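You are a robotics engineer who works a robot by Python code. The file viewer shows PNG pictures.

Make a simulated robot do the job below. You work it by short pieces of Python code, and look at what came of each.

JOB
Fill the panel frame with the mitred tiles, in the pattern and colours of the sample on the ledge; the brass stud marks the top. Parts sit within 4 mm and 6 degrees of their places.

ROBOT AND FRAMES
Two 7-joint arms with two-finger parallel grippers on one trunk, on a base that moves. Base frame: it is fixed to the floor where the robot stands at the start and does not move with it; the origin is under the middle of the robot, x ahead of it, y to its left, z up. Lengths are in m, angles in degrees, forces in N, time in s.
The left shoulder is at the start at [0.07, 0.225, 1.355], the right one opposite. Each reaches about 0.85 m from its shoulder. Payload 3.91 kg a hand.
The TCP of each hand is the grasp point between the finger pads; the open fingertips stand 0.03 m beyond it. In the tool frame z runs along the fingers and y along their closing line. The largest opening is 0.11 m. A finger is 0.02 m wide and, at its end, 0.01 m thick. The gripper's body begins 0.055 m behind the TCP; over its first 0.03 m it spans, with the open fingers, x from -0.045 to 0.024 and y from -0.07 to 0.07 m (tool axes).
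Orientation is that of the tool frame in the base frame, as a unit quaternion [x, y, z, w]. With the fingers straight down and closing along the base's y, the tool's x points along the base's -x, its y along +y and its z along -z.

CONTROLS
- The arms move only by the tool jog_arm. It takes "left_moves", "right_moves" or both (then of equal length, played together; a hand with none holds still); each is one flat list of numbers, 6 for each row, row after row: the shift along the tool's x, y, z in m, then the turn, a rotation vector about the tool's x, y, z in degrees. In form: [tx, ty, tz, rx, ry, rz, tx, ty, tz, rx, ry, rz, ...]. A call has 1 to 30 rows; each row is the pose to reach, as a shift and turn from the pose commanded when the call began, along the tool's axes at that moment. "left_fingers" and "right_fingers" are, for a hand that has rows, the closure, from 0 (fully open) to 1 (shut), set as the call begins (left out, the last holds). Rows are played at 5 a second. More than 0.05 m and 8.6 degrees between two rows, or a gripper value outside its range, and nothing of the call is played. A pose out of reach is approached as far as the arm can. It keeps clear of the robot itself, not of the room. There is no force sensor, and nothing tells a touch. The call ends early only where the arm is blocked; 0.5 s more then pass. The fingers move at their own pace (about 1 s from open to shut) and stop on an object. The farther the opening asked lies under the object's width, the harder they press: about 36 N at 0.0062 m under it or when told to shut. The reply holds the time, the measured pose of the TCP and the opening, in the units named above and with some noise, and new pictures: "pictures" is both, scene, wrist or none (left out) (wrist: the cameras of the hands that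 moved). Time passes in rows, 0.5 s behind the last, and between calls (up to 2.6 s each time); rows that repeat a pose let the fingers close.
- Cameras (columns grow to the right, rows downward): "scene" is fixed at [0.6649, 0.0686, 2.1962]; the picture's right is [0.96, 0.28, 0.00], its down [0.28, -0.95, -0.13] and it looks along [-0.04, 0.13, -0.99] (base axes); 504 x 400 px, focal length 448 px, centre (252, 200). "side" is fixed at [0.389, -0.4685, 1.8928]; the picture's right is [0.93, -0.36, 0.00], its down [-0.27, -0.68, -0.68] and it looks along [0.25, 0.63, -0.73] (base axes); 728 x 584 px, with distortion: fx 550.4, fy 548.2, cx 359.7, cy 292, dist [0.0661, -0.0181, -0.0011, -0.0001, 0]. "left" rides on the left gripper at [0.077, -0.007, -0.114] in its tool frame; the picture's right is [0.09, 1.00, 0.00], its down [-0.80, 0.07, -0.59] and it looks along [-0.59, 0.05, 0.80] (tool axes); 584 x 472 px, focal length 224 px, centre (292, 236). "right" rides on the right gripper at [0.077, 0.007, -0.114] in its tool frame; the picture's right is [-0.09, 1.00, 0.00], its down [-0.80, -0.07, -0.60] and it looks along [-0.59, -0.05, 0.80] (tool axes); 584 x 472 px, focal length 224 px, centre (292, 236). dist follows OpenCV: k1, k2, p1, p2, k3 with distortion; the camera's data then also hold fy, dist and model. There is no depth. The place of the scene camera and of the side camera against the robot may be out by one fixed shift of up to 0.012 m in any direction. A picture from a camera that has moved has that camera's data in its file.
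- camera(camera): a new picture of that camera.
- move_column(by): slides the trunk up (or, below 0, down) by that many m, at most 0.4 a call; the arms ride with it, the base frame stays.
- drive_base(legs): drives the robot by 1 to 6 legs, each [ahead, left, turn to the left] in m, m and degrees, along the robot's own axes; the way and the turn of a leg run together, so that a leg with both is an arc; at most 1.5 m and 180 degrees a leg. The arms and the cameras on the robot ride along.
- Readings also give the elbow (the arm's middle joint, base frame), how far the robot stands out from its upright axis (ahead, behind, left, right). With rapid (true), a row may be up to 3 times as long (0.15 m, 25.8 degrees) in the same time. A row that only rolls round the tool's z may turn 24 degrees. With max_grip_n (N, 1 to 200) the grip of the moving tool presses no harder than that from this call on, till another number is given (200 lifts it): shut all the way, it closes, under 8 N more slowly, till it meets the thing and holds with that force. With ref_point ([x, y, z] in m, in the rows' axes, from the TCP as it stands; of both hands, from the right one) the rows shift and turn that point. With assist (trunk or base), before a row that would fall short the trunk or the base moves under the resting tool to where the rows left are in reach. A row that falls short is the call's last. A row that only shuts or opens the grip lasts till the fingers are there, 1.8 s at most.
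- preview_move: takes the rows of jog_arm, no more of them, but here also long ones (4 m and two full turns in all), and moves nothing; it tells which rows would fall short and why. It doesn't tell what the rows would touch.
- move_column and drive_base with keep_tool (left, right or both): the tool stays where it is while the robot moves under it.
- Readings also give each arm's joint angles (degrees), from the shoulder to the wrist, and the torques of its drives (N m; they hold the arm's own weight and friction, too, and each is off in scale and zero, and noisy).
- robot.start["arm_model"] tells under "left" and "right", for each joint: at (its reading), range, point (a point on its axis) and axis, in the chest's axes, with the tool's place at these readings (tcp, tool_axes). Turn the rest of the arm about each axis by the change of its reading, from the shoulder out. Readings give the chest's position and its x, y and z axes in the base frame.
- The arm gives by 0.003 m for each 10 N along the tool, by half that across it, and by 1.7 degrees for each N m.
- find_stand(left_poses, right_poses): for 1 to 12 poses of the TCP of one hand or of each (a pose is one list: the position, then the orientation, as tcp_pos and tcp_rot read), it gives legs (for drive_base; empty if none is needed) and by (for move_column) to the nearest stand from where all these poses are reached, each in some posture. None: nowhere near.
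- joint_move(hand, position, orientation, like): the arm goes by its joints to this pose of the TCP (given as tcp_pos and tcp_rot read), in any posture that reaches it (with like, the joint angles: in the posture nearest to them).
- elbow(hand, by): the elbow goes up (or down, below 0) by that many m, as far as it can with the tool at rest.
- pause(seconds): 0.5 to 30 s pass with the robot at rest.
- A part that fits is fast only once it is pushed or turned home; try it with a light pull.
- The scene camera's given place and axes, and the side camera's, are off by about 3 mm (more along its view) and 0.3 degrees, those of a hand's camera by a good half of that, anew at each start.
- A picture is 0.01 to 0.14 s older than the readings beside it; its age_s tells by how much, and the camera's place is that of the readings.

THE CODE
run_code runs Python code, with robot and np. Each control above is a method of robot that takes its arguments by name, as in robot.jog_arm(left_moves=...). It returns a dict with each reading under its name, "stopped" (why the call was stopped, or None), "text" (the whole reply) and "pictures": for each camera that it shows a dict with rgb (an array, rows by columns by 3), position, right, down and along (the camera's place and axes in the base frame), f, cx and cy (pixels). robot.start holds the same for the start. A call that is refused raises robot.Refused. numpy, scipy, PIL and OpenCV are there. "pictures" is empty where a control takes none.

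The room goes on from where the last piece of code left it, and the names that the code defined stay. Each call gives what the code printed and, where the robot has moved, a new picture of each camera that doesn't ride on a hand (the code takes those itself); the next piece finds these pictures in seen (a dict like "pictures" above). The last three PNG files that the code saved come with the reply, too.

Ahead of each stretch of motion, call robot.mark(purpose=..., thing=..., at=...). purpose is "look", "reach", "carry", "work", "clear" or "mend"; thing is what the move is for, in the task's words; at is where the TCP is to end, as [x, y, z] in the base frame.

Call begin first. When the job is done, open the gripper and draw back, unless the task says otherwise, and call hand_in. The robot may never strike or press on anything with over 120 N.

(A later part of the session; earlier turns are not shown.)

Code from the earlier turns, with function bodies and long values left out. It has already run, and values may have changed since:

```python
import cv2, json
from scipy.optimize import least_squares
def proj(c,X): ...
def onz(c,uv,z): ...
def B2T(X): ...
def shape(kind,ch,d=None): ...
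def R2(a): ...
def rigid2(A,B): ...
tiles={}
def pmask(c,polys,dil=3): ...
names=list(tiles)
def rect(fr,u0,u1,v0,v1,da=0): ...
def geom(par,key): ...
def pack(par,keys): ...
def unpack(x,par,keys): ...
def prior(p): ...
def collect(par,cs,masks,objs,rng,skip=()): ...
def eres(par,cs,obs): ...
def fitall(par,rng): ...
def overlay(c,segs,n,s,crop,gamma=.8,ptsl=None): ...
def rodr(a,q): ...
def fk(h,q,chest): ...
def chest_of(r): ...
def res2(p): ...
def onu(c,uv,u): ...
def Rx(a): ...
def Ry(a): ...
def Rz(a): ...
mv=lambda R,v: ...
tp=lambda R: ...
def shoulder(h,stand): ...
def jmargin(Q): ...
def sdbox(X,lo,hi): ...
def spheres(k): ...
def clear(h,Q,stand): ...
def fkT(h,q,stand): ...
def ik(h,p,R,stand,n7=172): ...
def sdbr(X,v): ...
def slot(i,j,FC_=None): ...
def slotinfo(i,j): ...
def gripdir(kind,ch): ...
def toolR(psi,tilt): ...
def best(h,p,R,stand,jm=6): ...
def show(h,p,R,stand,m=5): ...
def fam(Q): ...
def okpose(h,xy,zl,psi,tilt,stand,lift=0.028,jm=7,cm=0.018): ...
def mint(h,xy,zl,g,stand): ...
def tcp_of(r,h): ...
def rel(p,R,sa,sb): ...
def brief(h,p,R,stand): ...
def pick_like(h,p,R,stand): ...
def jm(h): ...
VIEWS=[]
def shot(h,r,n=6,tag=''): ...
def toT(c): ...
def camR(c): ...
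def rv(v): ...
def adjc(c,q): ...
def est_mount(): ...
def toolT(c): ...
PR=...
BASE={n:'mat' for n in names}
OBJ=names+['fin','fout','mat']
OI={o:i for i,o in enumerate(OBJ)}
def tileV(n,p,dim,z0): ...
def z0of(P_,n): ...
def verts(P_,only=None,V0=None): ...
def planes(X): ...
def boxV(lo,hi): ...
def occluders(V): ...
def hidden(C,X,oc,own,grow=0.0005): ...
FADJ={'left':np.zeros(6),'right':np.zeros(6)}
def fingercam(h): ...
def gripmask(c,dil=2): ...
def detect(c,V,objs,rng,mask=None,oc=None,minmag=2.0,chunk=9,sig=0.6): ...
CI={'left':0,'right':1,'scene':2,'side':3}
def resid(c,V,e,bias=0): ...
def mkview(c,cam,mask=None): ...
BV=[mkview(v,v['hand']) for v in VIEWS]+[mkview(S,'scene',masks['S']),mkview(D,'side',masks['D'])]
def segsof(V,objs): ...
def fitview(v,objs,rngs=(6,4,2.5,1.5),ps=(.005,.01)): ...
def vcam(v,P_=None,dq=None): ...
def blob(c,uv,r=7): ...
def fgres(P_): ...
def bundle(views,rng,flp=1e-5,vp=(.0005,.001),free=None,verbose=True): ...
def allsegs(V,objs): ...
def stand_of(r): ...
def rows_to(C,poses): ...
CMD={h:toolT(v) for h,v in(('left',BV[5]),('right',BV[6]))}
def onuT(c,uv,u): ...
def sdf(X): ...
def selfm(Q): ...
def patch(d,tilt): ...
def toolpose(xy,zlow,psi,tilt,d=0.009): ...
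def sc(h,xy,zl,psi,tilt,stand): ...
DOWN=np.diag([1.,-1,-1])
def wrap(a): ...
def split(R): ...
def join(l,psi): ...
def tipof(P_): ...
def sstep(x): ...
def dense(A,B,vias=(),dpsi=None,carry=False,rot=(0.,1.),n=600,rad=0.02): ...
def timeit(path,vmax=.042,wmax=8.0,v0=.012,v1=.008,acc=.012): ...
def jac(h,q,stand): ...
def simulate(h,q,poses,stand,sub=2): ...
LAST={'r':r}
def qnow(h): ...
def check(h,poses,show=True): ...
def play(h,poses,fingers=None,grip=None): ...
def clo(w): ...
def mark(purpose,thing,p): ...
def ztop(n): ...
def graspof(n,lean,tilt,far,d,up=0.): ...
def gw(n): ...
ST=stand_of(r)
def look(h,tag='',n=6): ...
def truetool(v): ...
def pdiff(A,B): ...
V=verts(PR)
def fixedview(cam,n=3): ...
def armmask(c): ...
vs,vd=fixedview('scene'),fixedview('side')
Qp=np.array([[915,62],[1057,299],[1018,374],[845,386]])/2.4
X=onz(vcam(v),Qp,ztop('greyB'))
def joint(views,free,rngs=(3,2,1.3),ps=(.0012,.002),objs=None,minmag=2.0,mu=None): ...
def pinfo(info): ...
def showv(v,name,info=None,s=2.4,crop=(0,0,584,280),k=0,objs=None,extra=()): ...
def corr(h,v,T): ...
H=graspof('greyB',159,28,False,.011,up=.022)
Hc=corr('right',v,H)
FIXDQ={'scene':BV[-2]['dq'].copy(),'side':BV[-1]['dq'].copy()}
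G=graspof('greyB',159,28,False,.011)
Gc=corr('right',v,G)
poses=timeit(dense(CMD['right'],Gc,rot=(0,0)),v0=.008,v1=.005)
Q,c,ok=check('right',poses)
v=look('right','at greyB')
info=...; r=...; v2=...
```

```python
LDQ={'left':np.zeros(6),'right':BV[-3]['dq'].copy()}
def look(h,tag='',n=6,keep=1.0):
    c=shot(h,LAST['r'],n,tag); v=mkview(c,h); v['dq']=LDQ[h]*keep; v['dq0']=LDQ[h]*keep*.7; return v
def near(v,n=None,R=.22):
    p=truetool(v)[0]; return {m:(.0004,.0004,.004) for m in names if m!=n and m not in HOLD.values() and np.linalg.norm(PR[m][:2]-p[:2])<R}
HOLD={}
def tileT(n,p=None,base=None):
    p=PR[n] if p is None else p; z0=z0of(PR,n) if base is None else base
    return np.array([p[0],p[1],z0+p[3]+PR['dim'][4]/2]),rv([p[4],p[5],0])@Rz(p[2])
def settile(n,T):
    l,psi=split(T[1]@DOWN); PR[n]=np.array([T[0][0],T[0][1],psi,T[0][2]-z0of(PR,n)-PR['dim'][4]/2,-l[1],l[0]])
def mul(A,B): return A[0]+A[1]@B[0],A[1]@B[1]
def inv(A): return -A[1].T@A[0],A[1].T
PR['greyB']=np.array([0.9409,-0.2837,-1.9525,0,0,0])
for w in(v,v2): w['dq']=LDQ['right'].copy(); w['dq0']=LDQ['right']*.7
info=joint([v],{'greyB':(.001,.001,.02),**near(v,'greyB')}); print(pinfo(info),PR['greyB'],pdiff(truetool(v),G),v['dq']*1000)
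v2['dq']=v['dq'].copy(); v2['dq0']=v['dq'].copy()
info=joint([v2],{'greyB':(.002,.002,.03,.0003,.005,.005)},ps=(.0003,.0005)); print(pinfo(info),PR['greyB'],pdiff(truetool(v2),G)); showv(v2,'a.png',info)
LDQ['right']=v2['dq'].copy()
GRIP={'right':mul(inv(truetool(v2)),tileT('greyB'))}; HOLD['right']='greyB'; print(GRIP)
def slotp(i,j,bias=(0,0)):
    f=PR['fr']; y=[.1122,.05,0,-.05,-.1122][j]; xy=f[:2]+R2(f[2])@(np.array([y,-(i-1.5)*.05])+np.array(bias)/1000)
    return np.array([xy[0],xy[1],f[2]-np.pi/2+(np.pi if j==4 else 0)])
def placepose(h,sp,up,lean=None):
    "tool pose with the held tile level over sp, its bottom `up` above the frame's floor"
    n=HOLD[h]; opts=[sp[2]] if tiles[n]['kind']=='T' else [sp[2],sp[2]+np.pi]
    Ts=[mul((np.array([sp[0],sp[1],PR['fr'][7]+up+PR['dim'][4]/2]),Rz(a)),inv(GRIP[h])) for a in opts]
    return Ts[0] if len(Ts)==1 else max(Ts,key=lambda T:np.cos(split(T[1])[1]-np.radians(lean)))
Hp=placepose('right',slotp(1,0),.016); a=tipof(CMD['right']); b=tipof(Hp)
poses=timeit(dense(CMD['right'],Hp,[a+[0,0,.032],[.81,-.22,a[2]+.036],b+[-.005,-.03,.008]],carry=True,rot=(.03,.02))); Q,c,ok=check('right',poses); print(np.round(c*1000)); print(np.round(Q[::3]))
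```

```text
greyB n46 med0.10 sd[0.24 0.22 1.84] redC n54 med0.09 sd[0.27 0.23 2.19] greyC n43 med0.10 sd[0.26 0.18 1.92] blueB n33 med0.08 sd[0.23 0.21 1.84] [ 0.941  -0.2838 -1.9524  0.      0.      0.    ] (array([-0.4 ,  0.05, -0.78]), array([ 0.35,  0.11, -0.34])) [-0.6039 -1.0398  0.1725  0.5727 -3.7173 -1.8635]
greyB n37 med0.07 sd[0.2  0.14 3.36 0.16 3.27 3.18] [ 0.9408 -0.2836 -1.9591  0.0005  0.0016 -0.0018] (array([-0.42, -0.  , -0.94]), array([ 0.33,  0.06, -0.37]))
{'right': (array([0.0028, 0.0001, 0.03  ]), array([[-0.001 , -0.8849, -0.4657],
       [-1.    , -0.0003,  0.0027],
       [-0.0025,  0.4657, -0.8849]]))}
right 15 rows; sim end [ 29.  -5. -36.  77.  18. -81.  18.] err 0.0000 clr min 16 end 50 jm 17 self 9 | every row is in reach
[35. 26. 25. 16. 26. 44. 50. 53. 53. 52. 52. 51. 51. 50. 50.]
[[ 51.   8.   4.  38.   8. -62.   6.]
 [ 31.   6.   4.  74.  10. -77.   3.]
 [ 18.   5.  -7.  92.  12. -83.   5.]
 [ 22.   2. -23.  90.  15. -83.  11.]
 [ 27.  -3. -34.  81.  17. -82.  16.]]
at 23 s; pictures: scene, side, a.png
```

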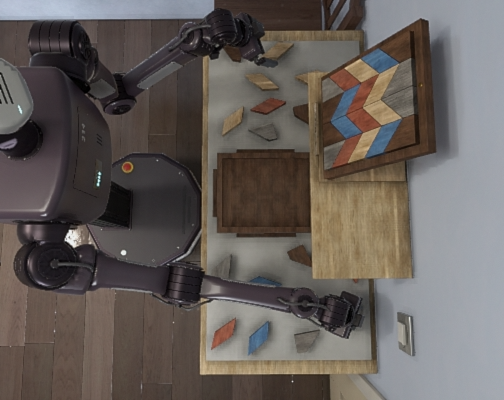

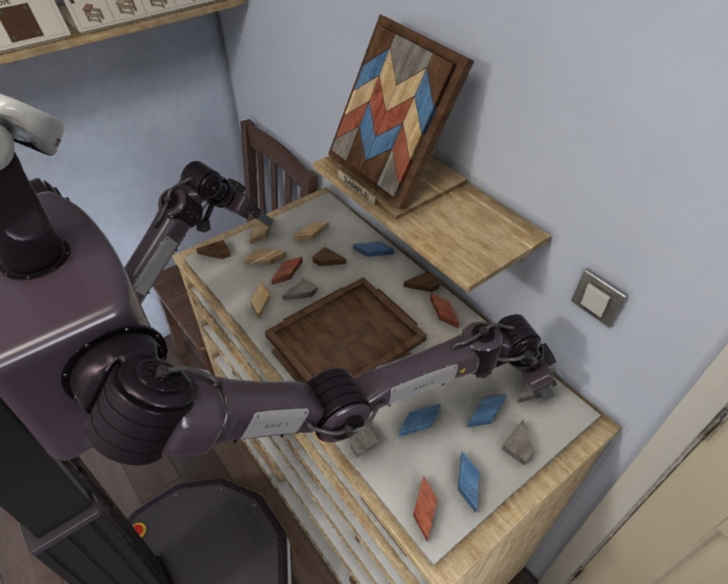

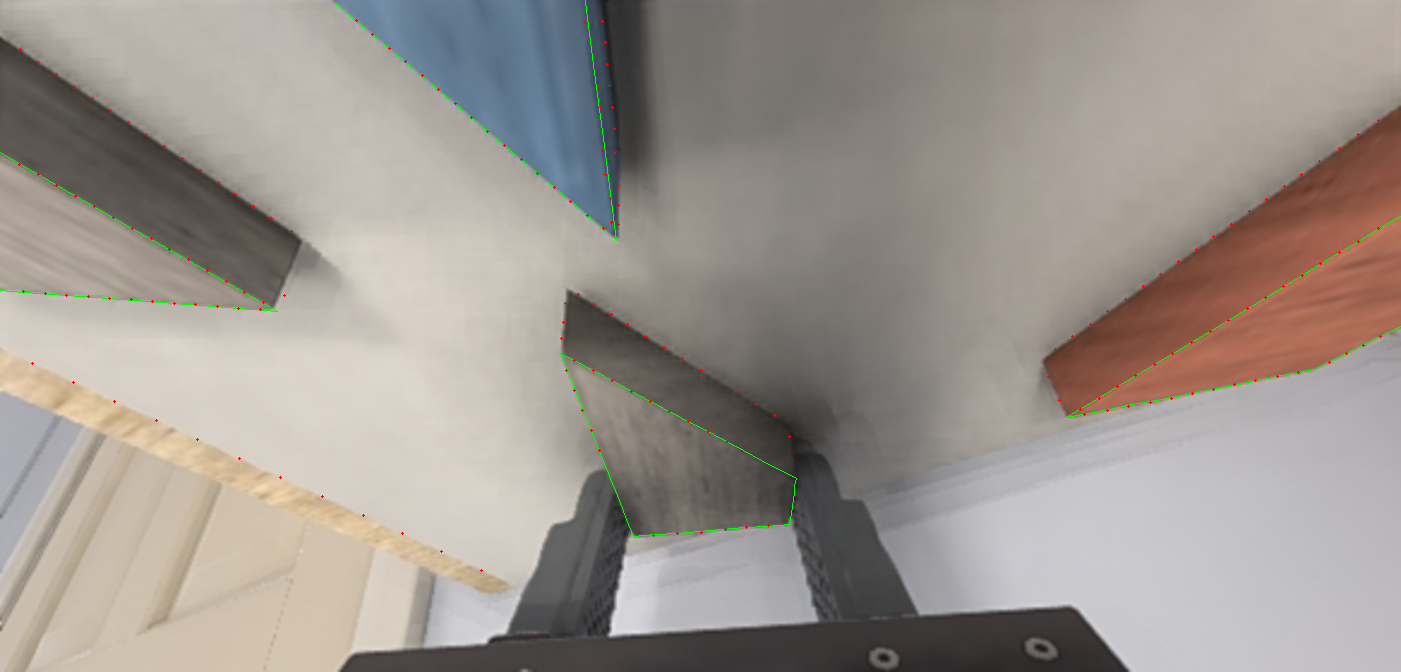

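```python
mark('carry','grey end tile',placepose('right',slotp(1,0),0)[0])
poses=timeit(dense(CMD['right'],Hp,[a+[0,0,.032],[.795,-.27,a[2]+.036],b+[-.005,-.03,.008]],carry=True,rot=(.03,.02))); Q,c,ok=check('right',poses)
assert ok and c.min()>.02
r=play('right',poses)
def heldlook(h,tag='',slip=(.0007,.0007,.008,.0005,.02,.02),keep=.7,ps=(.0012,.002),rngs=(4,2.5,1.3)):
    "locate the camera on frame and placed tiles, then the held tile in the picture"
    n=HOLD[h]; v=look(h,tag,keep=keep); objs=[o for o in OBJ if o!=n]
    settile(n,mul(truetool(v),GRIP[h])); info0=joint([v],{},rngs=rngs,objs=objs,ps=ps)
    settile(n,mul(truetool(v),GRIP[h])); p0=PR[n].copy(); v['locked']=True
    info=joint([v],{n:slip},rngs=(3,2,1.2),objs=[n]); v['locked']=False; LDQ[h]=v['dq'].copy()
    V=verts(PR); e=info0['_es'][0]; print('  cam n%d med %.2f'%(len(e),np.median(np.abs(resid(vcam(v),V,e)))),'dq',np.round(v['dq']*1000,1),'| held',pinfo(info),'slip',np.round((PR[n]-p0)*1000,1))
    info['_es'][0]=np.vstack([info['_es'][0],e]); return v,info
v,info=heldlook('right','over slot'); print(PR['greyB'],slotp(1,0),pdiff(truetool(v),CMD['right'])); showv(v,'a.png',info)
```

```text
right 16 rows; sim end [ 29.  -5. -36.  77.  17. -81.  19.] err 0.0000 clr min 29 end 49 jm 18 self 9 | every row is in reach
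  t 26.9 stopped None q [ 30.  -5. -36.  77.  17. -81.  19.] open 0.0488 dp [-0.1  3.2  0.1] dR [-0.26  0.29 -0.29] zs 1.3115
  cam n219 med 0.11 dq [ 0.3 -1.4  0.3 -1.  -2.2  0.2] | held greyB n38 med0.14 sd[0.27 0.13 4.06 0.19 5.39 3.64] slip [-0.6 -0.  -4.5  0.4 -0.4 11.8]
[ 0.808   0.0952 -1.5775  0.0262 -0.0054  0.0153] [ 0.809   0.0931 -1.5696] (array([-0.35,  2.36,  0.57]), array([-0.29,  0.2 , -0.19]))
at 27 s; pictures: scene, side, a.png
```

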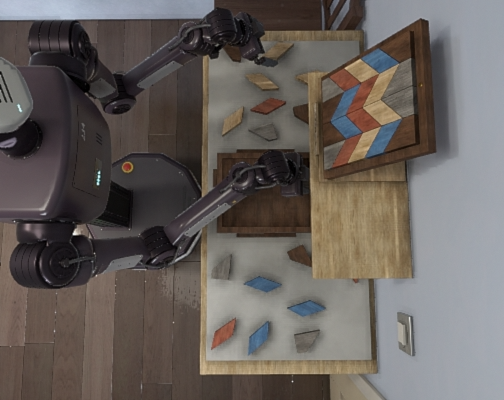

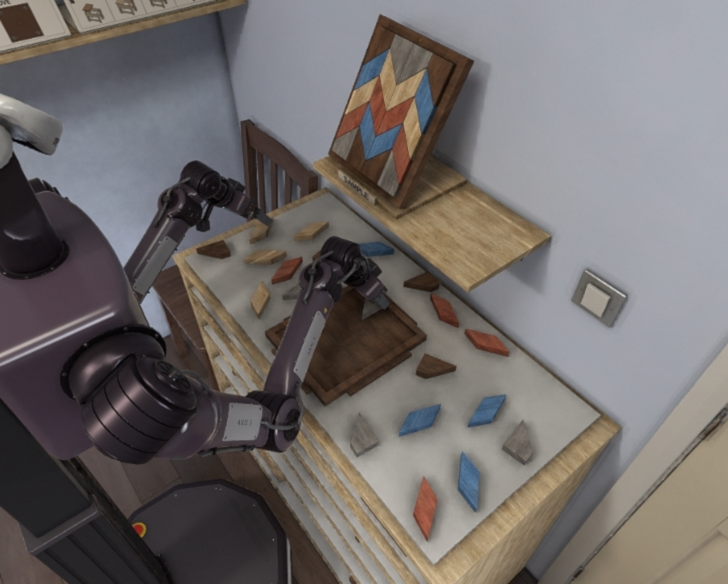

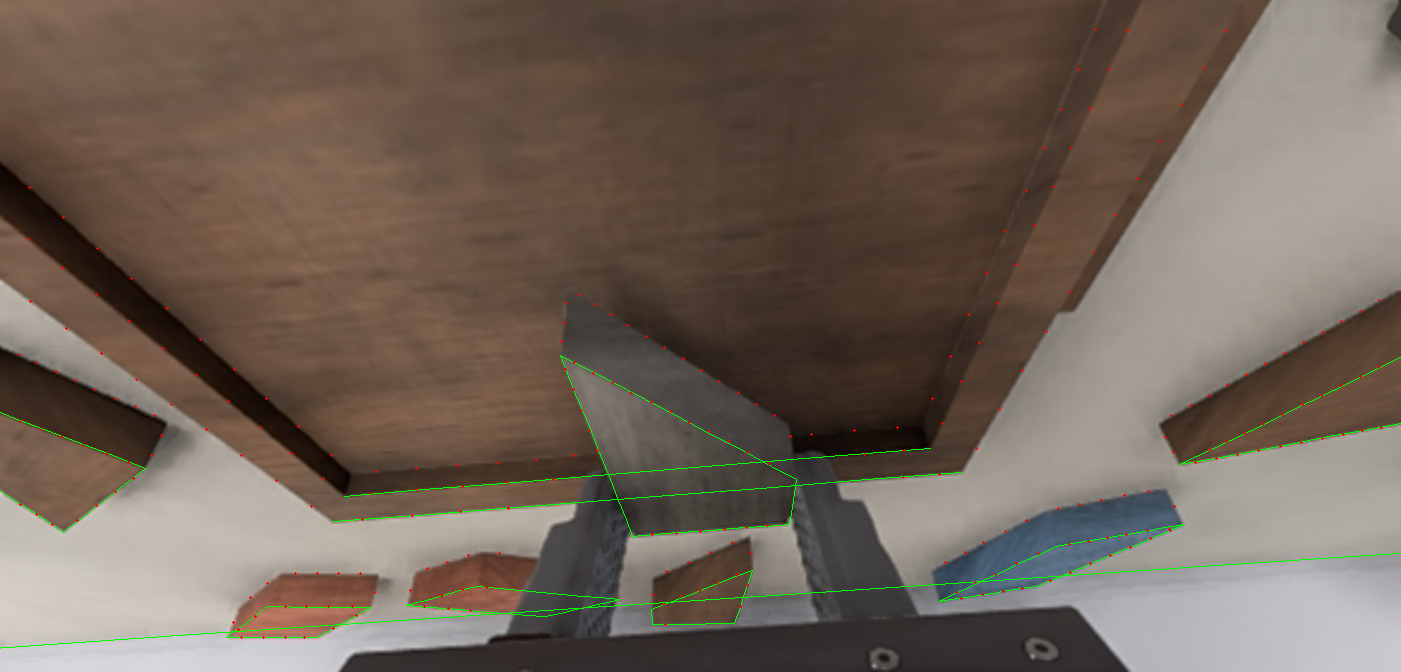

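```python
v['objs']=[o for o in OBJ if o!='greyB']; BV[-3]['objs']=v['objs']; BV.insert(-2,v); rr=bundle(BV,1.2,free=[n for n in names if n!='greyB']); FIXDQ={'scene':BV[-2]['dq'].copy(),'side':BV[-1]['dq'].copy()}
LDQ['right']=v['dq'].copy()
SL=(.0003,.0003,.003,.0002,.005,.005)
settile('greyB',mul(truetool(v),GRIP['right'])); v['locked']=True; p0=PR['greyB'].copy(); info=joint([v],{'greyB':SL},rngs=(2,1.2),objs=['greyB']); v['locked']=False; print(pinfo(info),(PR['greyB']-p0)*1000)
GRIP['right']=mul(inv(truetool(v)),tileT('greyB'))
T=placepose('right',slotp(1,0),.0008); Tc=corr('right',v,T); a=tipof(CMD['right']); b=tipof(Tc)
poses=timeit(dense(CMD['right'],Tc,[np.r_[b[:2],a[2]-.003]],carry=True,rot=(0,.012),rad=.003),v0=.005,v1=.003,acc=.003); Q,c,ok=check('right',poses)
r=play('right',poses)
v,info=heldlook('right','in slot',SL,keep=1); print(PR['greyB'],slotp(1,0),'above floor',PR['greyB'][3]+PR['zm'][0]-PR['fr'][7],pdiff(truetool(v),T)); showv(v,'a.png',info)
```

```text
cost 483.5407707503671 2128 [0.08, 0.11, 0.09, 0.09, 0.11, 0.09, 0.09, 0.11, 0.09, 0.15, 0.13]
   dim [49.0042 48.8391 48.6985 24.5207 18.9107]
   fr [696.9197  67.9679   1.35   251.256  200.8923  15.5858 918.3085 908.5293]
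   zm [899.2055]
   mat [-170.3174  287.7696 -470.1088  468.6806    0.1189]
   left [-0.262   0.6569  6.5311 -2.2985  3.0298  2.5763]
   right [-1.19   -1.0079 -1.3309 -0.344  -3.2646  1.2377]
   scene [ 4.1717  3.3501  2.6455  3.3556 -3.8153  0.2056]
   side [ 8.0331  0.6471  4.067   1.9919 -0.2374 -1.5951]
   bias [ 0.0428 -0.0382  0.1223 -0.0124]
   fl [-0.0001 -0.      0.     -0.    ]
   fg [  9.9889  -9.1615  55.4515  29.6097  23.6322 -63.695   45.5953  25.0037]
greyB n38 med0.20 sd[0.15 0.1  2.19 0.12 3.47 2.5 ] [-0.2352  0.0326  0.4882  0.126   1.8315  4.3472]
right 4 rows; sim end [ 28.  -5. -35.  76.  16. -78.  19.] err 0.0000 clr min 53 end 61 jm 18 self 13 | every row is in reach
  t 28.0 stopped None q [ 28.  -5. -35.  76.  16. -78.  19.] open 0.0488 dp [1.6 0.7 1. ] dR [ 0.05  0.34 -0.28] zs 1.3115
  cam n195 med 0.09 dq [-0.9 -0.5  1.4 -0.2  1.6 -1.2] | held greyB n39 med0.19 sd[0.17 0.11 2.27 0.12 3.46 2.42] slip [ 0.  -0.1 -2.   0.   2.2  2.5]
[ 0.8092  0.0916 -1.5734  0.0099  0.0069  0.0031] [ 0.8091  0.0931 -1.5694] above floor 0.0005656546569190457 (array([ 0.16, -1.47, -0.26]), array([ 0.27,  0.04, -0.11]))
at 28 s; pictures: scene, side, a.png
```

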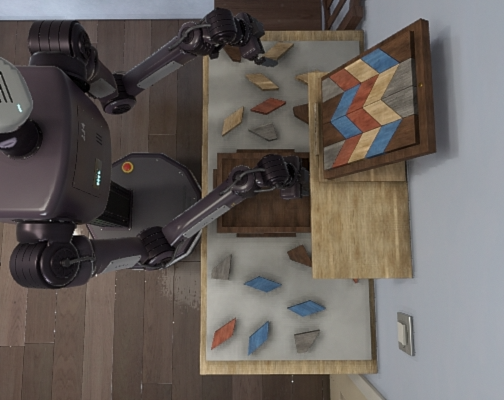

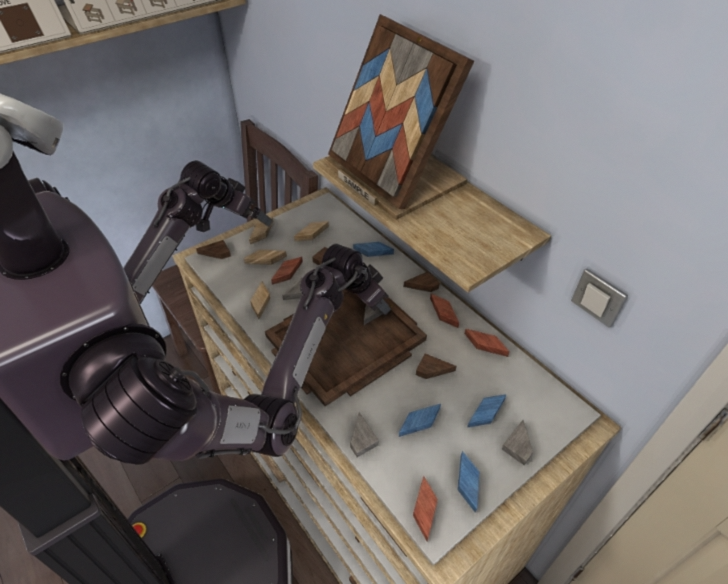

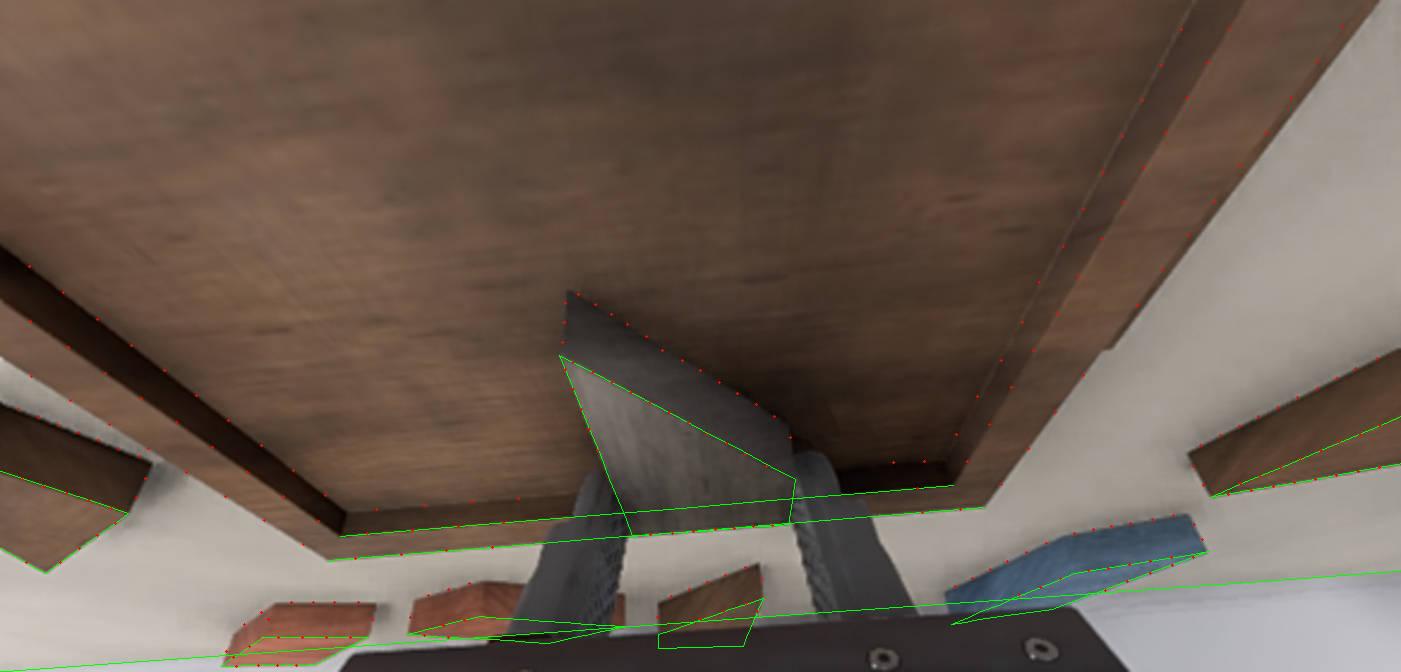

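```python
print(pdiff(toolT(v),CMD['right']),pdiff(truetool(v),CMD['right']))
v,info=heldlook('right','in slot',SL,keep=1); print(PR['greyB'],pdiff(toolT(v),CMD['right']),pdiff(truetool(v),CMD['right']),VIEWS[-1]['age_s'])
for w in VIEWS[7:]: print(w['tag'],toolT(toT(w))[0],B2T(w['tcp'][0]))
```

```text
(array([-1.08,  1.66,  1.53]), array([-0.  ,  0.29, -0.37])) (array([-0.09,  0.94,  0.51]), array([-0.02,  0.28, -0.26]))
  cam n195 med 0.09 dq [-0.9 -0.5  1.4 -0.2  1.7 -1.2] | held greyB n39 med0.19 sd[0.17 0.11 2.26 0.12 3.46 2.41] slip [ 0.  -0.1 -2.1  0.   2.3  2.7]
[ 0.8092  0.0916 -1.5733  0.0099  0.007   0.0033] (array([-1.08,  1.66,  1.53]), array([-0.  ,  0.29, -0.37])) (array([-0.09,  0.93,  0.51]), array([-0.02,  0.28, -0.26])) 0.047
hover greyB [ 0.9305 -0.3487  0.9689] [ 0.9288 -0.3486  0.9679]
hover greyB 2 [ 0.9292 -0.2787  0.9616] [ 0.9298 -0.2781  0.9594]
at greyB [ 0.9308 -0.2786  0.9381] [ 0.9315 -0.2788  0.9364]
closed greyB [ 0.931  -0.2786  0.9381] [ 0.9316 -0.2788  0.9364]
over slot [0.7974 0.0952 0.9635] [0.7974 0.0961 0.9617]
in slot [0.7969 0.0922 0.9472] [0.7996 0.0913 0.9467]
in slot [0.7969 0.0922 0.9472] [0.7996 0.0913 0.9467]
at 28 s; pictures: none, as the robot has not moved
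```

```python
def nudge(h,v,sp,up,gain=1.0):
    T=placepose(h,sp,up,np.degrees(split(CMD[h][1])[1])); Tc=corr(h,v,T); C=CMD[h]
    return (C[0]+gain*(Tc[0]-C[0]),Tc[1]),T
Tc,T=nudge('right',v,slotp(1,0),.0005); old=truetool(v); c0=CMD['right']
r=play('right',[Tc]); v,info=heldlook('right','in slot',SL,keep=1); print(PR['greyB'],'cmd step',pdiff(Tc,c0),'true step',pdiff(truetool(v),old))
```

```text
t 28.3 stopped None q [ 28.  -5. -36.  77.  16. -78.  19.] open 0.0488 dp [1.1 1.8 1. ] dR [0.13 0.04 0.17] zs 1.3116
  cam n195 med 0.10 dq [-0.4 -1.4  1.1 -0.7  1.5  1.1] | held greyB n39 med0.16 sd[0.17 0.1  2.25 0.12 3.45 2.39] slip [-0.  -0.2 -1.2  0.1  2.3  5. ]
[ 0.8092  0.0925 -1.5642  0.01    0.0053 -0.0003] cmd step (array([-0.16,  1.48, -0.04]), array([-0.27, -0.04,  0.11])) true step (array([-0.22,  0.85,  0.06]), array([-0.09, -0.34,  0.48]))
at 28 s; pictures: scene, side
```

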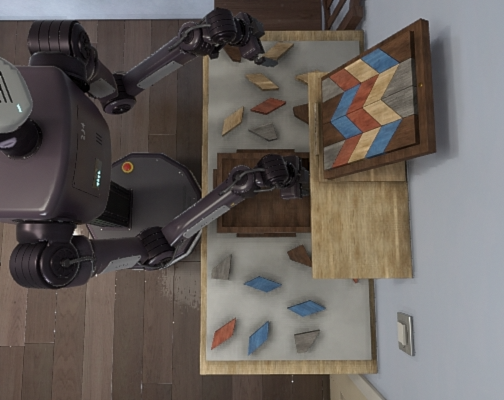

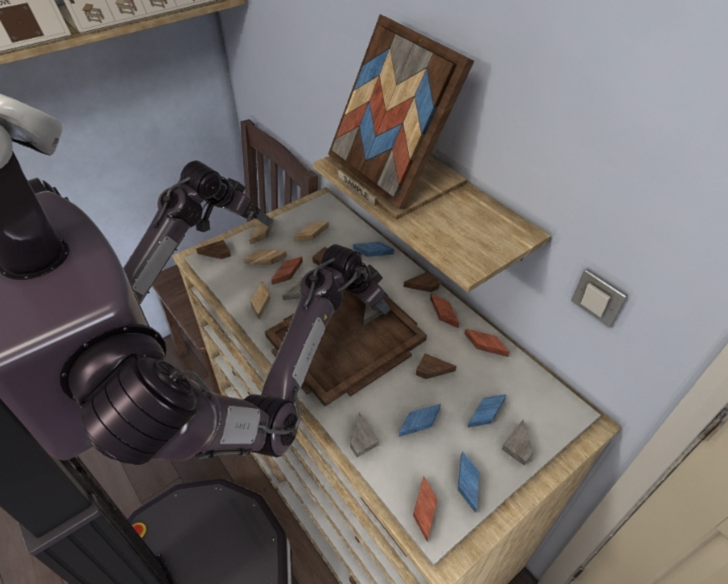

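```python
PLACED={}
def release(h,ij,gap=.008):
    n=HOLD[h]; mark('clear',LABEL(n),CMD[h][0]); r=play(h,[CMD[h]],clo(gw(n)+gap))
    del HOLD[h]; BASE[n]='frame'; PR[n]=np.r_[PR[n][:3],0,0,0]; PLACED[ij]=n
    for w in BV: w['objs']=[o for o in w.get('objs',OBJ) if o!=n]
    v=look(h,'released '+n); info=joint([v],{n:(.001,.001,.02)},rngs=(2.5,1.3),ps=(.0007,.0012)); LDQ[h]=v['dq'].copy()
    print('  released',pinfo(info),'off nominal',offn(ij)); return v,info
def offn(ij):
    n=PLACED[ij]; sp=slotp(*ij); da=wrap(2*(PR[n][2]-sp[2]))/2; return np.round(np.r_[(PR[n][:2]-sp[:2])*1000,np.degrees(da)],2)
def LABEL(n):
    col=n[:-1]; return {'maple':'pale'}.get(col,col)+(' end tile' if tiles[n]['kind']=='T' else ' tile')
v,info=release('right',(1,0)); showv(v,'a.png',info)
def lowclear(h,poses,op,skip=(),held=False):
    "least gap of fingers, body, camera and the held tile to tiles and rim (rough, by sample points)"
    V=verts(PR); ks,N,dd=occluders(V); m=np.array([k not in skip and k not in('ledge','sample') for k in ks]); N=N[m];dd=dd[m]; ks=np.array(ks)[m]
    pts_=[(x,s*y,z) for s in(-1,1) for x in(-.0097,0,.0097) for y in(op/2,op/2+.01) for z in(.0298,.022,.014)]+[(x,y,-.055) for x in(-.045,.024) for y in(-.07,-.035,0,.035,.07)]+[(x,y,z) for x in(.07,.105) for y in(-.022,.022) for z in(-.10,-.135)]
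    pts_=np.array(pts_)
    if held:
        n=HOLD[h]; S_=shape(tiles[n]['kind'],tiles[n]['ch'],dict(zip('whsat',PR['dim']))); B_=np.vstack([S_[i]+t*(S_[(i+1)%4]-S_[i]) for i in range(4) for t in np.arange(0,1,.125)])
        pts_=np.vstack([pts_,np.c_[B_,np.full(len(B_),-PR['dim'][4]/2)]@GRIP[h][1].T+GRIP[h][0]])
    out=[]
    for p,R in poses:
        X=pts_@R.T+p; d=(np.einsum('kfi,ni->nkf',N,X)-dd).max(2); i,k=np.unravel_index(d.argmin(),d.shape); out.append((d.min(),ks[k]))
    return out
def lowrep(h,path,op,skip=(),held=False):
    o=lowclear(h,path[::12]+[path[-1]],op,skip,held); i=int(np.argmin([x[0] for x in o])); print('  low gap %.1f mm to %s at %d%%'%(o[i][0]*1000,o[i][1],100*i/(len(o)-1))); return o[i][0]
H=graspof('redC',124,43,False,.011,up=.021); a=tipof(CMD['right']); b=tipof(H)
path=dense(CMD['right'],H,[a+[-.003,0,.028],[.83,-.06,.95],b+[-.02,.025,.004]],rot=(.025,.06)); poses=timeit(path); Q,c,ok=check('right',poses); print(np.round(c*1000)); print(np.round(Q[::2])); lowrep('right',path,.054)
lowrep('right',[graspof('redC',124,43,False,.011)],.054)
```

```text
t 29.2 stopped None q [ 28.  -5. -36.  76.  16. -78.  19.] open 0.0584 dp [ 0.2  0.8 -0.3] dR [0.12 0.16 0.28] zs 1.3115
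  released greyB n42 med0.28 sd[0.09 0.11 2.2 ] off nominal [ 0.94 -0.53  0.48]
right 13 rows; sim end [ 59.  -4. -43.  23.  25. -69.  62.] err 0.0002 clr min 20 end 31 jm 18 self 1 | every row is in reach
[55. 45. 40. 36. 33. 29. 24. 21. 25. 32. 35. 36. 31.]
[[ 29.  -4. -36.  78.  17. -80.  19.]
 [ 31.  -0. -37.  80.  21. -85.  22.]
 [ 35.   5. -44.  78.  29. -89.  32.]
 [ 41.   8. -51.  71.  36. -91.  42.]
 [ 48.   4. -53.  52.  39. -86.  52.]
 [ 55.  -3. -46.  32.  31. -74.  58.]
 [ 59.  -4. -43.  23.  25. -69.  62.]]
  low gap 2.0 mm to greyB at 0%
  low gap 9.6 mm to redC at 0%
at 29 s; pictures: scene, side, a.png
```

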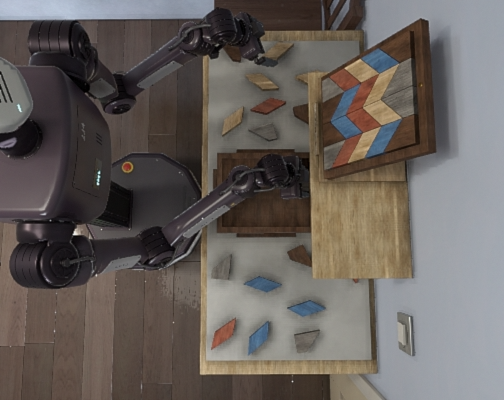

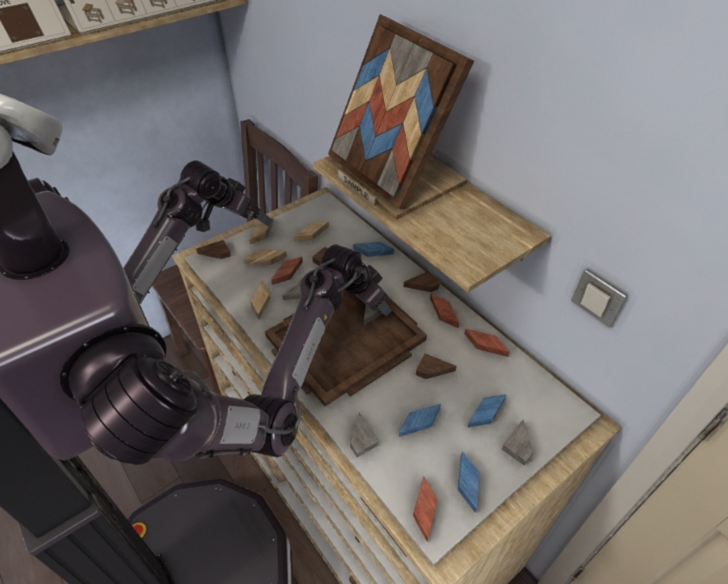

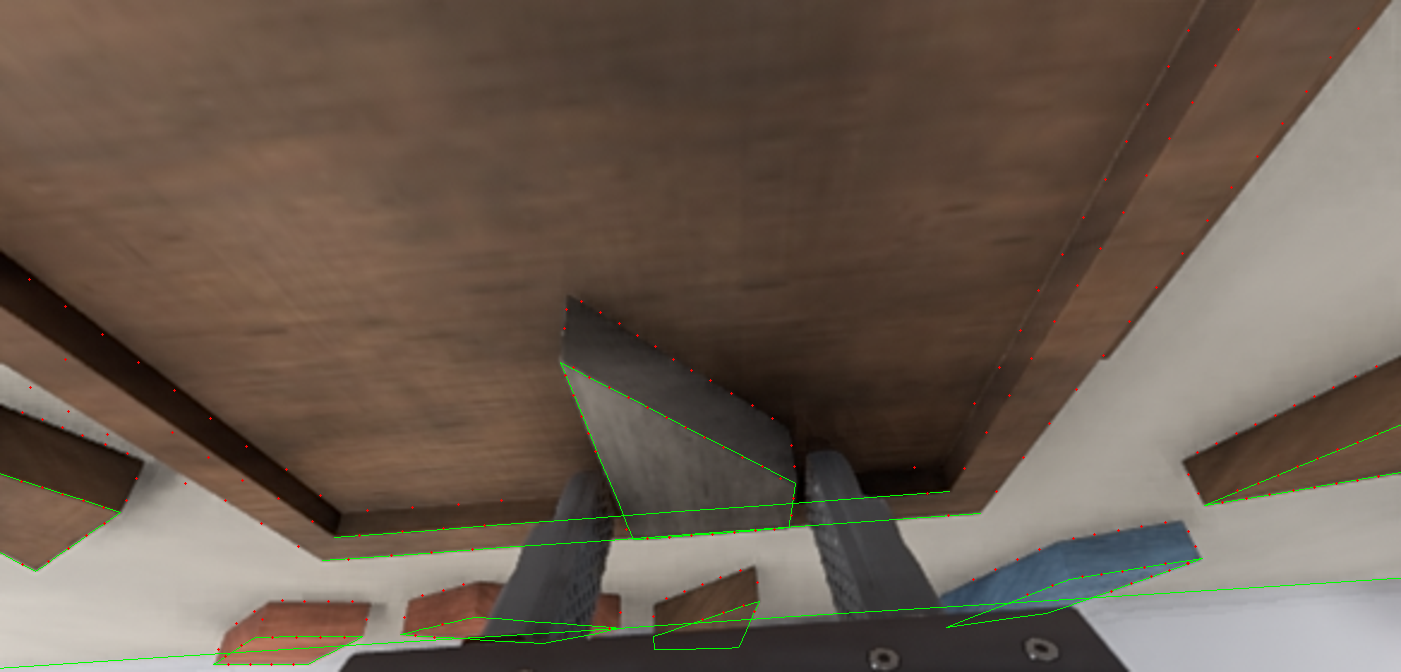

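```python
def camq(v,info,k=0):
    e=info['_es'][k]; rs=np.abs(resid(vcam(v),verts(PR),e)); return 'cam n%d med %.2f in %.2f'%(len(e),np.median(rs),(rs<.4).mean())
def locate(v,objs=None,ps=(.0012,.0025)):
    "robust camera location: try several starts, keep the one with most inliers"
    best_=None; d0=v['dq'].copy()
    for start,rngs in((d0,(4,2.5,1.3)),(d0*0,(6,4,2.5,1.3)),(d0,(8,5,3,1.3))):
        v['dq']=start.copy(); info=joint([v],{},rngs=rngs,objs=objs,ps=ps); e=info['_es'][0]; rs=np.abs(resid(vcam(v),verts(PR),e)); s=((rs<.4)*np.minimum(1,.3/e[:,8])).sum()
        if best_ is None or s>best_[0]: best_=(s,v['dq'].copy(),info)
        if (rs<.4).mean()>.85: break
    v['dq']=best_[1]; return best_[2]
info=locate(v,[o for o in OBJ if o!='greyB']); print(camq(v,info),v['dq']*1000)
info=joint([v],{'greyB':(.001,.001,.02,.002)},rngs=(3,1.3)); print(camq(v,info),pinfo(info),PR['greyB'],offn((1,0)),pdiff(truetool(v),CMD['right'])); showv(v,'a.png',info)
vd=fixedview('side'); p=PR['greyB'].copy(); info=joint([v,vd],{'greyB':(.001,.001,.02,.002)},rngs=(1.3,)); print(pinfo(info),PR['greyB'],offn((1,0)))
```

```text
cam n189 med 0.10 in 0.88 [-1.3966 -0.538   0.1711 -3.1682 -0.1842  0.216 ]
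cam n232 med 0.12 in 0.84 greyB n43 med0.21 sd[0.2  0.1  2.15 0.15] [ 0.8092  0.0924 -1.5644  0.0006  0.      0.    ] [ 0.11 -0.67  0.29] (array([-0.29,  0.43, -0.69]), array([-0.  ,  0.17,  0.21]))
greyB n47 med0.20 sd[0.19 0.1  2.07 0.14] [ 0.8091  0.0924 -1.5648  0.0007  0.      0.    ] [-0.01 -0.69  0.27]
at 29 s; pictures: a.png
```

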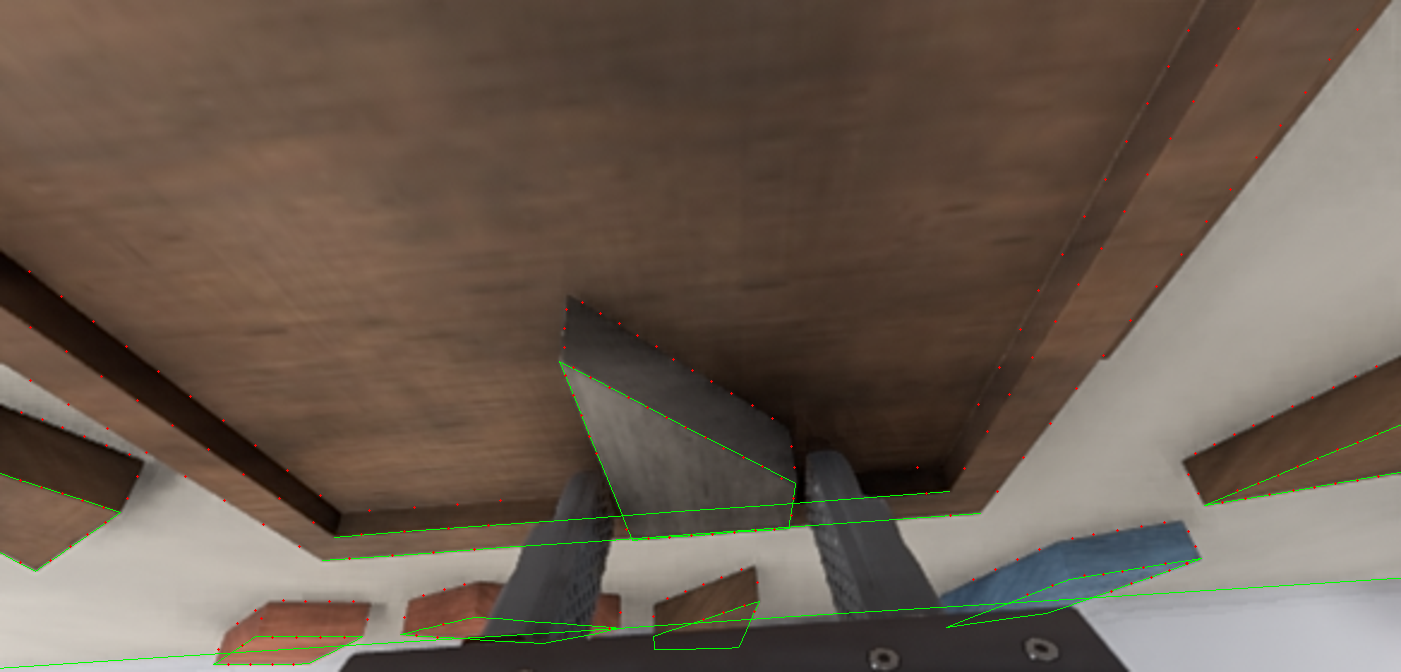

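```python
PR['greyB'][3]=0; v['objs']=list(OBJ); BV.insert(-2,v); rr=bundle(BV,1.2); FIXDQ={'scene':BV[-2]['dq'].copy(),'side':BV[-1]['dq'].copy()}; print(offn((1,0)))
ZOFF=0.0004
def z0of(P_,n): return P_['zm'][0] if BASE[n]=='mat' else P_['fr'][7]+ZOFF
def placepose(h,sp,up,lean=None):
    n=HOLD[h]; opts=[sp[2]] if tiles[n]['kind']=='T' else [sp[2],sp[2]+np.pi]
    Ts=[mul((np.array([sp[0],sp[1],PR['fr'][7]+ZOFF+up+PR['dim'][4]/2]),Rz(a)),inv(GRIP[h])) for a in opts]
    return Ts[0] if len(Ts)==1 else max(Ts,key=lambda T:np.cos(split(T[1])[1]-np.radians(lean)))
ERR={'right':np.array([-.0004,.0011,0]),'left':np.zeros(3)}
def ff(h,T): return T[0]-ERR[h],T[1]
def hoverlook(h,n):
    v=look(h,'hover '+n,keep=0); p0=PR[n].copy(); info=locate(v); s=camq(v,info)
    info=joint([v],{n:(.001,.001,.02),**near(v,n)},rngs=(3,1.3),ps=(.0012,.0025)); i=info[n]
    print('  hover',s,camq(v,info),n,'n%d med %.2f'%(i['n'],i['med']),'moved',np.round((PR[n]-p0)[:3]*1000,1),'true-cmd',pdiff(truetool(v),CMD[h]))
    return v,info,(i['n']>=14 and i['med']<.33)
H=graspof('redC',124,43,False,.011,up=.021); mark('reach','red tile',H[0]); a=tipof(CMD['right']); b=tipof(H)
path=dense(CMD['right'],ff('right',H),[a+[-.002,0,.026],[.82,-.07,.944],b+[-.02,.025,.003]],rot=(.025,.08)); poses=timeit(path,vmax=.035); Q,c,ok=check('right',poses); lowrep('right',path[60:],.054)
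assert ok and c.min()>.018
r=play('right',poses,clo(.055)); v,info,good=hoverlook('right','redC'); showv(v,'a.png',info); print(clear('right',qnow('right'),ST))
```

```text
cost 536.2557559483345 2366 [0.08, 0.1, 0.09, 0.09, 0.11, 0.09, 0.08, 0.12, 0.08, 0.11, 0.15, 0.13]
   dim [49.0535 48.8073 48.7076 24.4833 19.0098]
   fr [696.7577  68.2161   1.6548 251.1686 200.6827  15.6146 918.4776 908.7227]
   zm [899.1754]
   mat [-170.1906  287.7154 -470.176   468.6075   -0.0363]
   left [-0.277   0.5922  6.4682 -2.459   3.1724  2.5613]
   right [-1.1927 -1.1054 -1.4059 -0.826  -3.2527  1.2209]
   scene [ 3.9947  2.7157  2.6313  3.0393 -3.7339  0.0064]
   side [ 7.7663  0.3155  4.0185  1.8287 -0.1708 -1.7176]
   bias [ 0.0239 -0.0749  0.1197 -0.0242]
   fl [-0.0001 -0.0001  0.     -0.    ]
   fg [ 10.0337  -9.1241  55.464   29.6125  23.6427 -63.6463  45.6646  25.0418]
[ 0.81 -0.62  0.38]
right 14 rows; sim end [ 59.  -4. -43.  23.  24. -69.  62.] err 0.0001 clr min 29 end 30 jm 18 self 0 | every row is in reach
  low gap 10.0 mm to redC at 100%
  t 33.1 stopped None q [ 58.  -3. -44.  25.  26. -70.  61.] open 0.0545 dp [-1.   1.8  0.9] dR [ 0.02  0.12 -0.03] zs 1.3107
  hover cam n202 med 0.15 in 0.78 cam n202 med 0.14 in 0.81 redC n30 med 0.23 moved [-0.2 -0.   0.5] true-cmd (array([-1.46,  1.67, -0.84]), array([-0.21,  0.01, -0.14]))
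0.03261785636531436
at 33 s; pictures: scene, side, a.png
```

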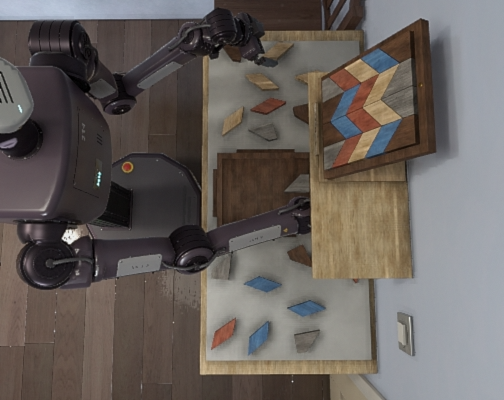

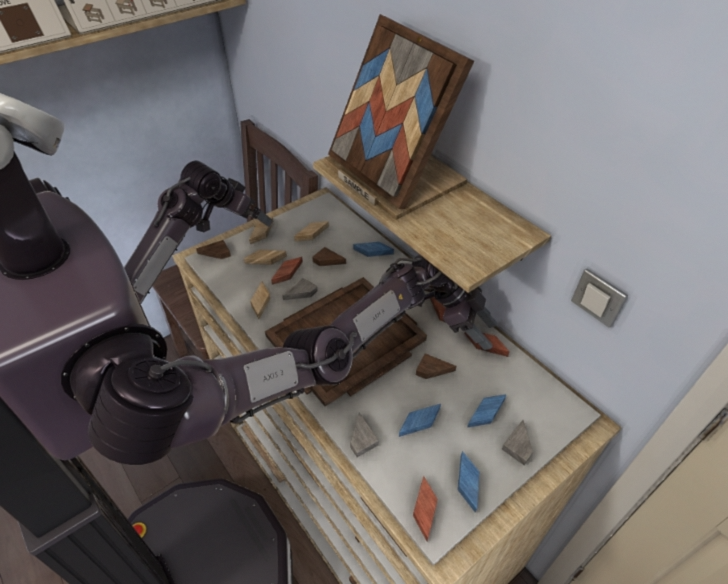

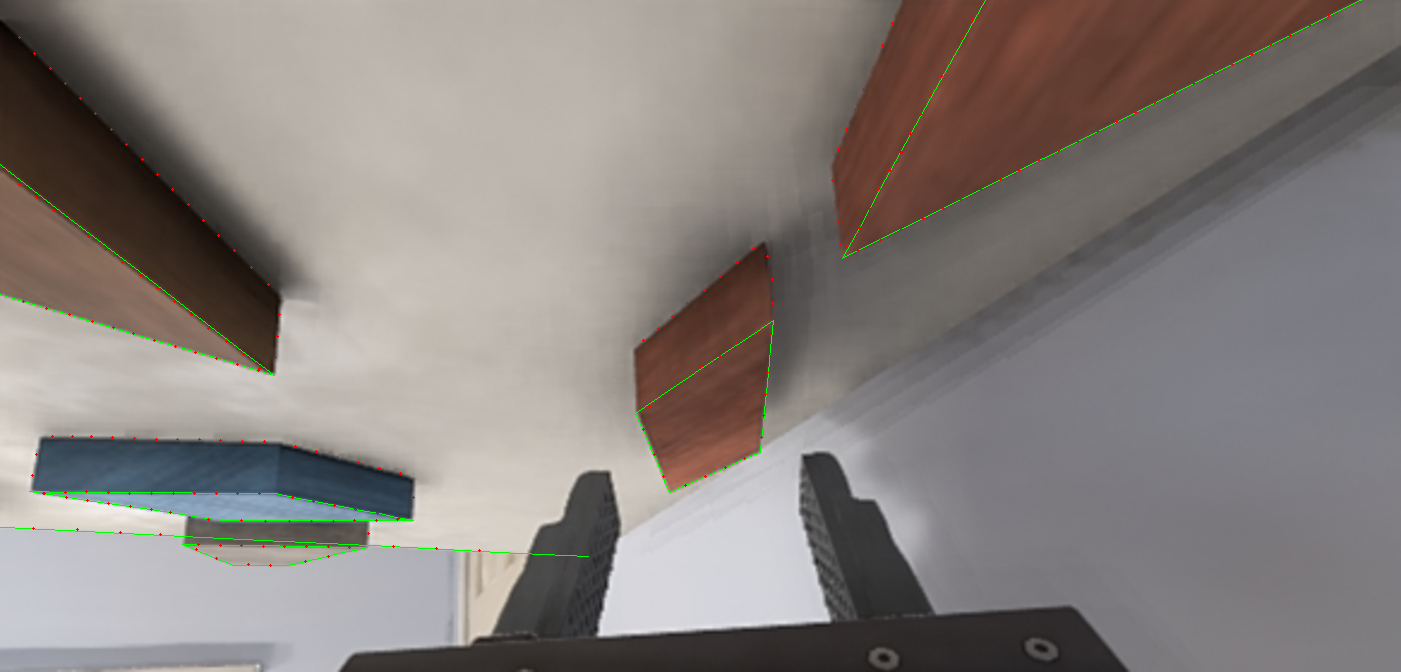

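```python
def grab(h,n,v,lean,tilt,far,d):
    G=graspof(n,lean,tilt,far,d); mark('reach',LABEL(n),G[0]); Gc=corr(h,v,G)
    poses=timeit(dense(CMD[h],Gc,rot=(0,0)),v0=.008,v1=.005); Q,c,ok=check(h,poses,False); assert ok,'preview'
    play(h,poses); p0=PR[n].copy()
    v=look(h,'at '+n,keep=0); locate(v); info=joint([v],{n:(.001,.001,.02),**near(v,n)},rngs=(2.5,1.3),ps=(.0012,.0025)); i=info[n]; A=truetool(v)
    print('  at',camq(v,info),'n%d med %.2f'%(i['n'],i['med']),'moved',np.round((PR[n]-p0)[:3]*1000,1),'true-G',pdiff(A,G))
    if not(i['n']>=10 and i['med']<.35): showv(v,'a.png',info); raise RuntimeError('tile not as expected')
    r=play(h,[CMD[h]],1.0,grip=15); assert abs(r[h+'_grip_width']-gw(n))<.003,'width'
    v=look(h,'closed '+n,keep=0); locate(v,[o for o in OBJ if o!=n]); A=truetool(v)
    # expected: the tile is centred and squared between the pads
    Tt=tileT(n); y=A[1][:,1]; PR[n][:2]-=y[:2]*((Tt[0]-A[0])@y); g=PR[n][2]+gripdir(tiles[n]['kind'],tiles[n]['ch']); PR[n][2]+=wrap(2*(np.arctan2(y[1],y[0])+np.pi/2-g))/2
    v['locked']=True; info=joint([v],{n:(.0006,.0006,.006,.00015,.003,.003)},rngs=(2.5,1.2),objs=[n]); v['locked']=False
    GRIP[h]=mul(inv(A),tileT(n)); HOLD[h]=n; low=min((A[0]+A[1]@[x,0,.0298])[2] for x in(-.0097,.0097)); DEPTH[h]=ztop(n)+PR[n][3]-low
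    for w in BV: w['objs']=[o for o in w.get('objs',OBJ) if o!=n]
    print('  closed',pinfo(info),'in tool',np.round(GRIP[h][0]*1000,1),'depth %.1f'%(DEPTH[h]*1000)); return v,info
DEPTH={}
v,info=grab('right','redC',v,124,43,False,.011); showv(v,'a.png',info)
sp=slotp(3,3,(-1.2,-.4)); Hp=placepose('right',sp,.014,225); a=tipof(CMD['right']); b=tipof(Hp)
path=dense(CMD['right'],ff('right',Hp),[a+[-.004,0,.03],[.80,-.085,a[2]+.036],b+[.02,-.012,.009]],carry=True,rot=(.13,.01)); poses=timeit(path); Q,c,ok=check('right',poses); print(np.round(c*1000)); print(np.round(Q[::2])); lowrep('right',path[30:],.035,('redC',),True)
```

```text
t 34.2 stopped None q [ 60.  -6. -43.  17.  22. -65.  65.] open 0.0545 dp [ 0.4  2.  -0.5] dR [0.05 0.14 0.24] zs 1.3107
  at cam n204 med 0.12 in 0.77 n28 med 0.21 moved [-0.  -0.7  5.2] true-G (array([ 1.31, -0.97,  0.17]), array([ 0.14, -0.1 ,  0.33]))
  t 35.9 stopped None q [ 61.  -6. -43.  15.  21. -64.  66.] open 0.034 dp [ 0.3  0.6 -0.3] dR [-0.27  0.06  0.15] zs 1.3107
  closed redC n21 med0.14 sd[0.2  0.25 3.96 0.12 2.32 2.64] in tool [ 9.2  0.3 28.5] depth 10.8
right 20 rows; sim end [ -4.   2.   8. 115. -78. -54.  32.] err 0.0001 clr min 26 end 62 jm 3 self 2 | every row is in reach
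[31. 29. 27. 28. 45. 68. 75. 75. 75. 75. 74. 74. 74. 73. 73. 73. 72. 70. 66. 63.]
[[ 60.  -5. -42.  20.  24. -67.  62.]
 [ 50.   3. -49.  46.  40. -81.  51.]
 [ 46.  13. -64.  69.  52. -95.  49.]
 [ 38.  21. -63.  87.  51. -90.  40.]
 [ 25.  24. -52. 100.  43. -80.  29.]
 [  8.  20. -33. 110.  25. -71.  18.]
 [ -5.   7. -13. 116.  -2. -66.   9.]
 [ -8. -12.   7. 117. -37. -67.   2.]
 [ -1. -20.  22. 114. -78. -69.  16.]
 [ -3.   2.   8. 114. -79. -54.  34.]]
  low gap 4.6 mm to rim0 at 100%
at 36 s; pictures: scene, side, a.png
```

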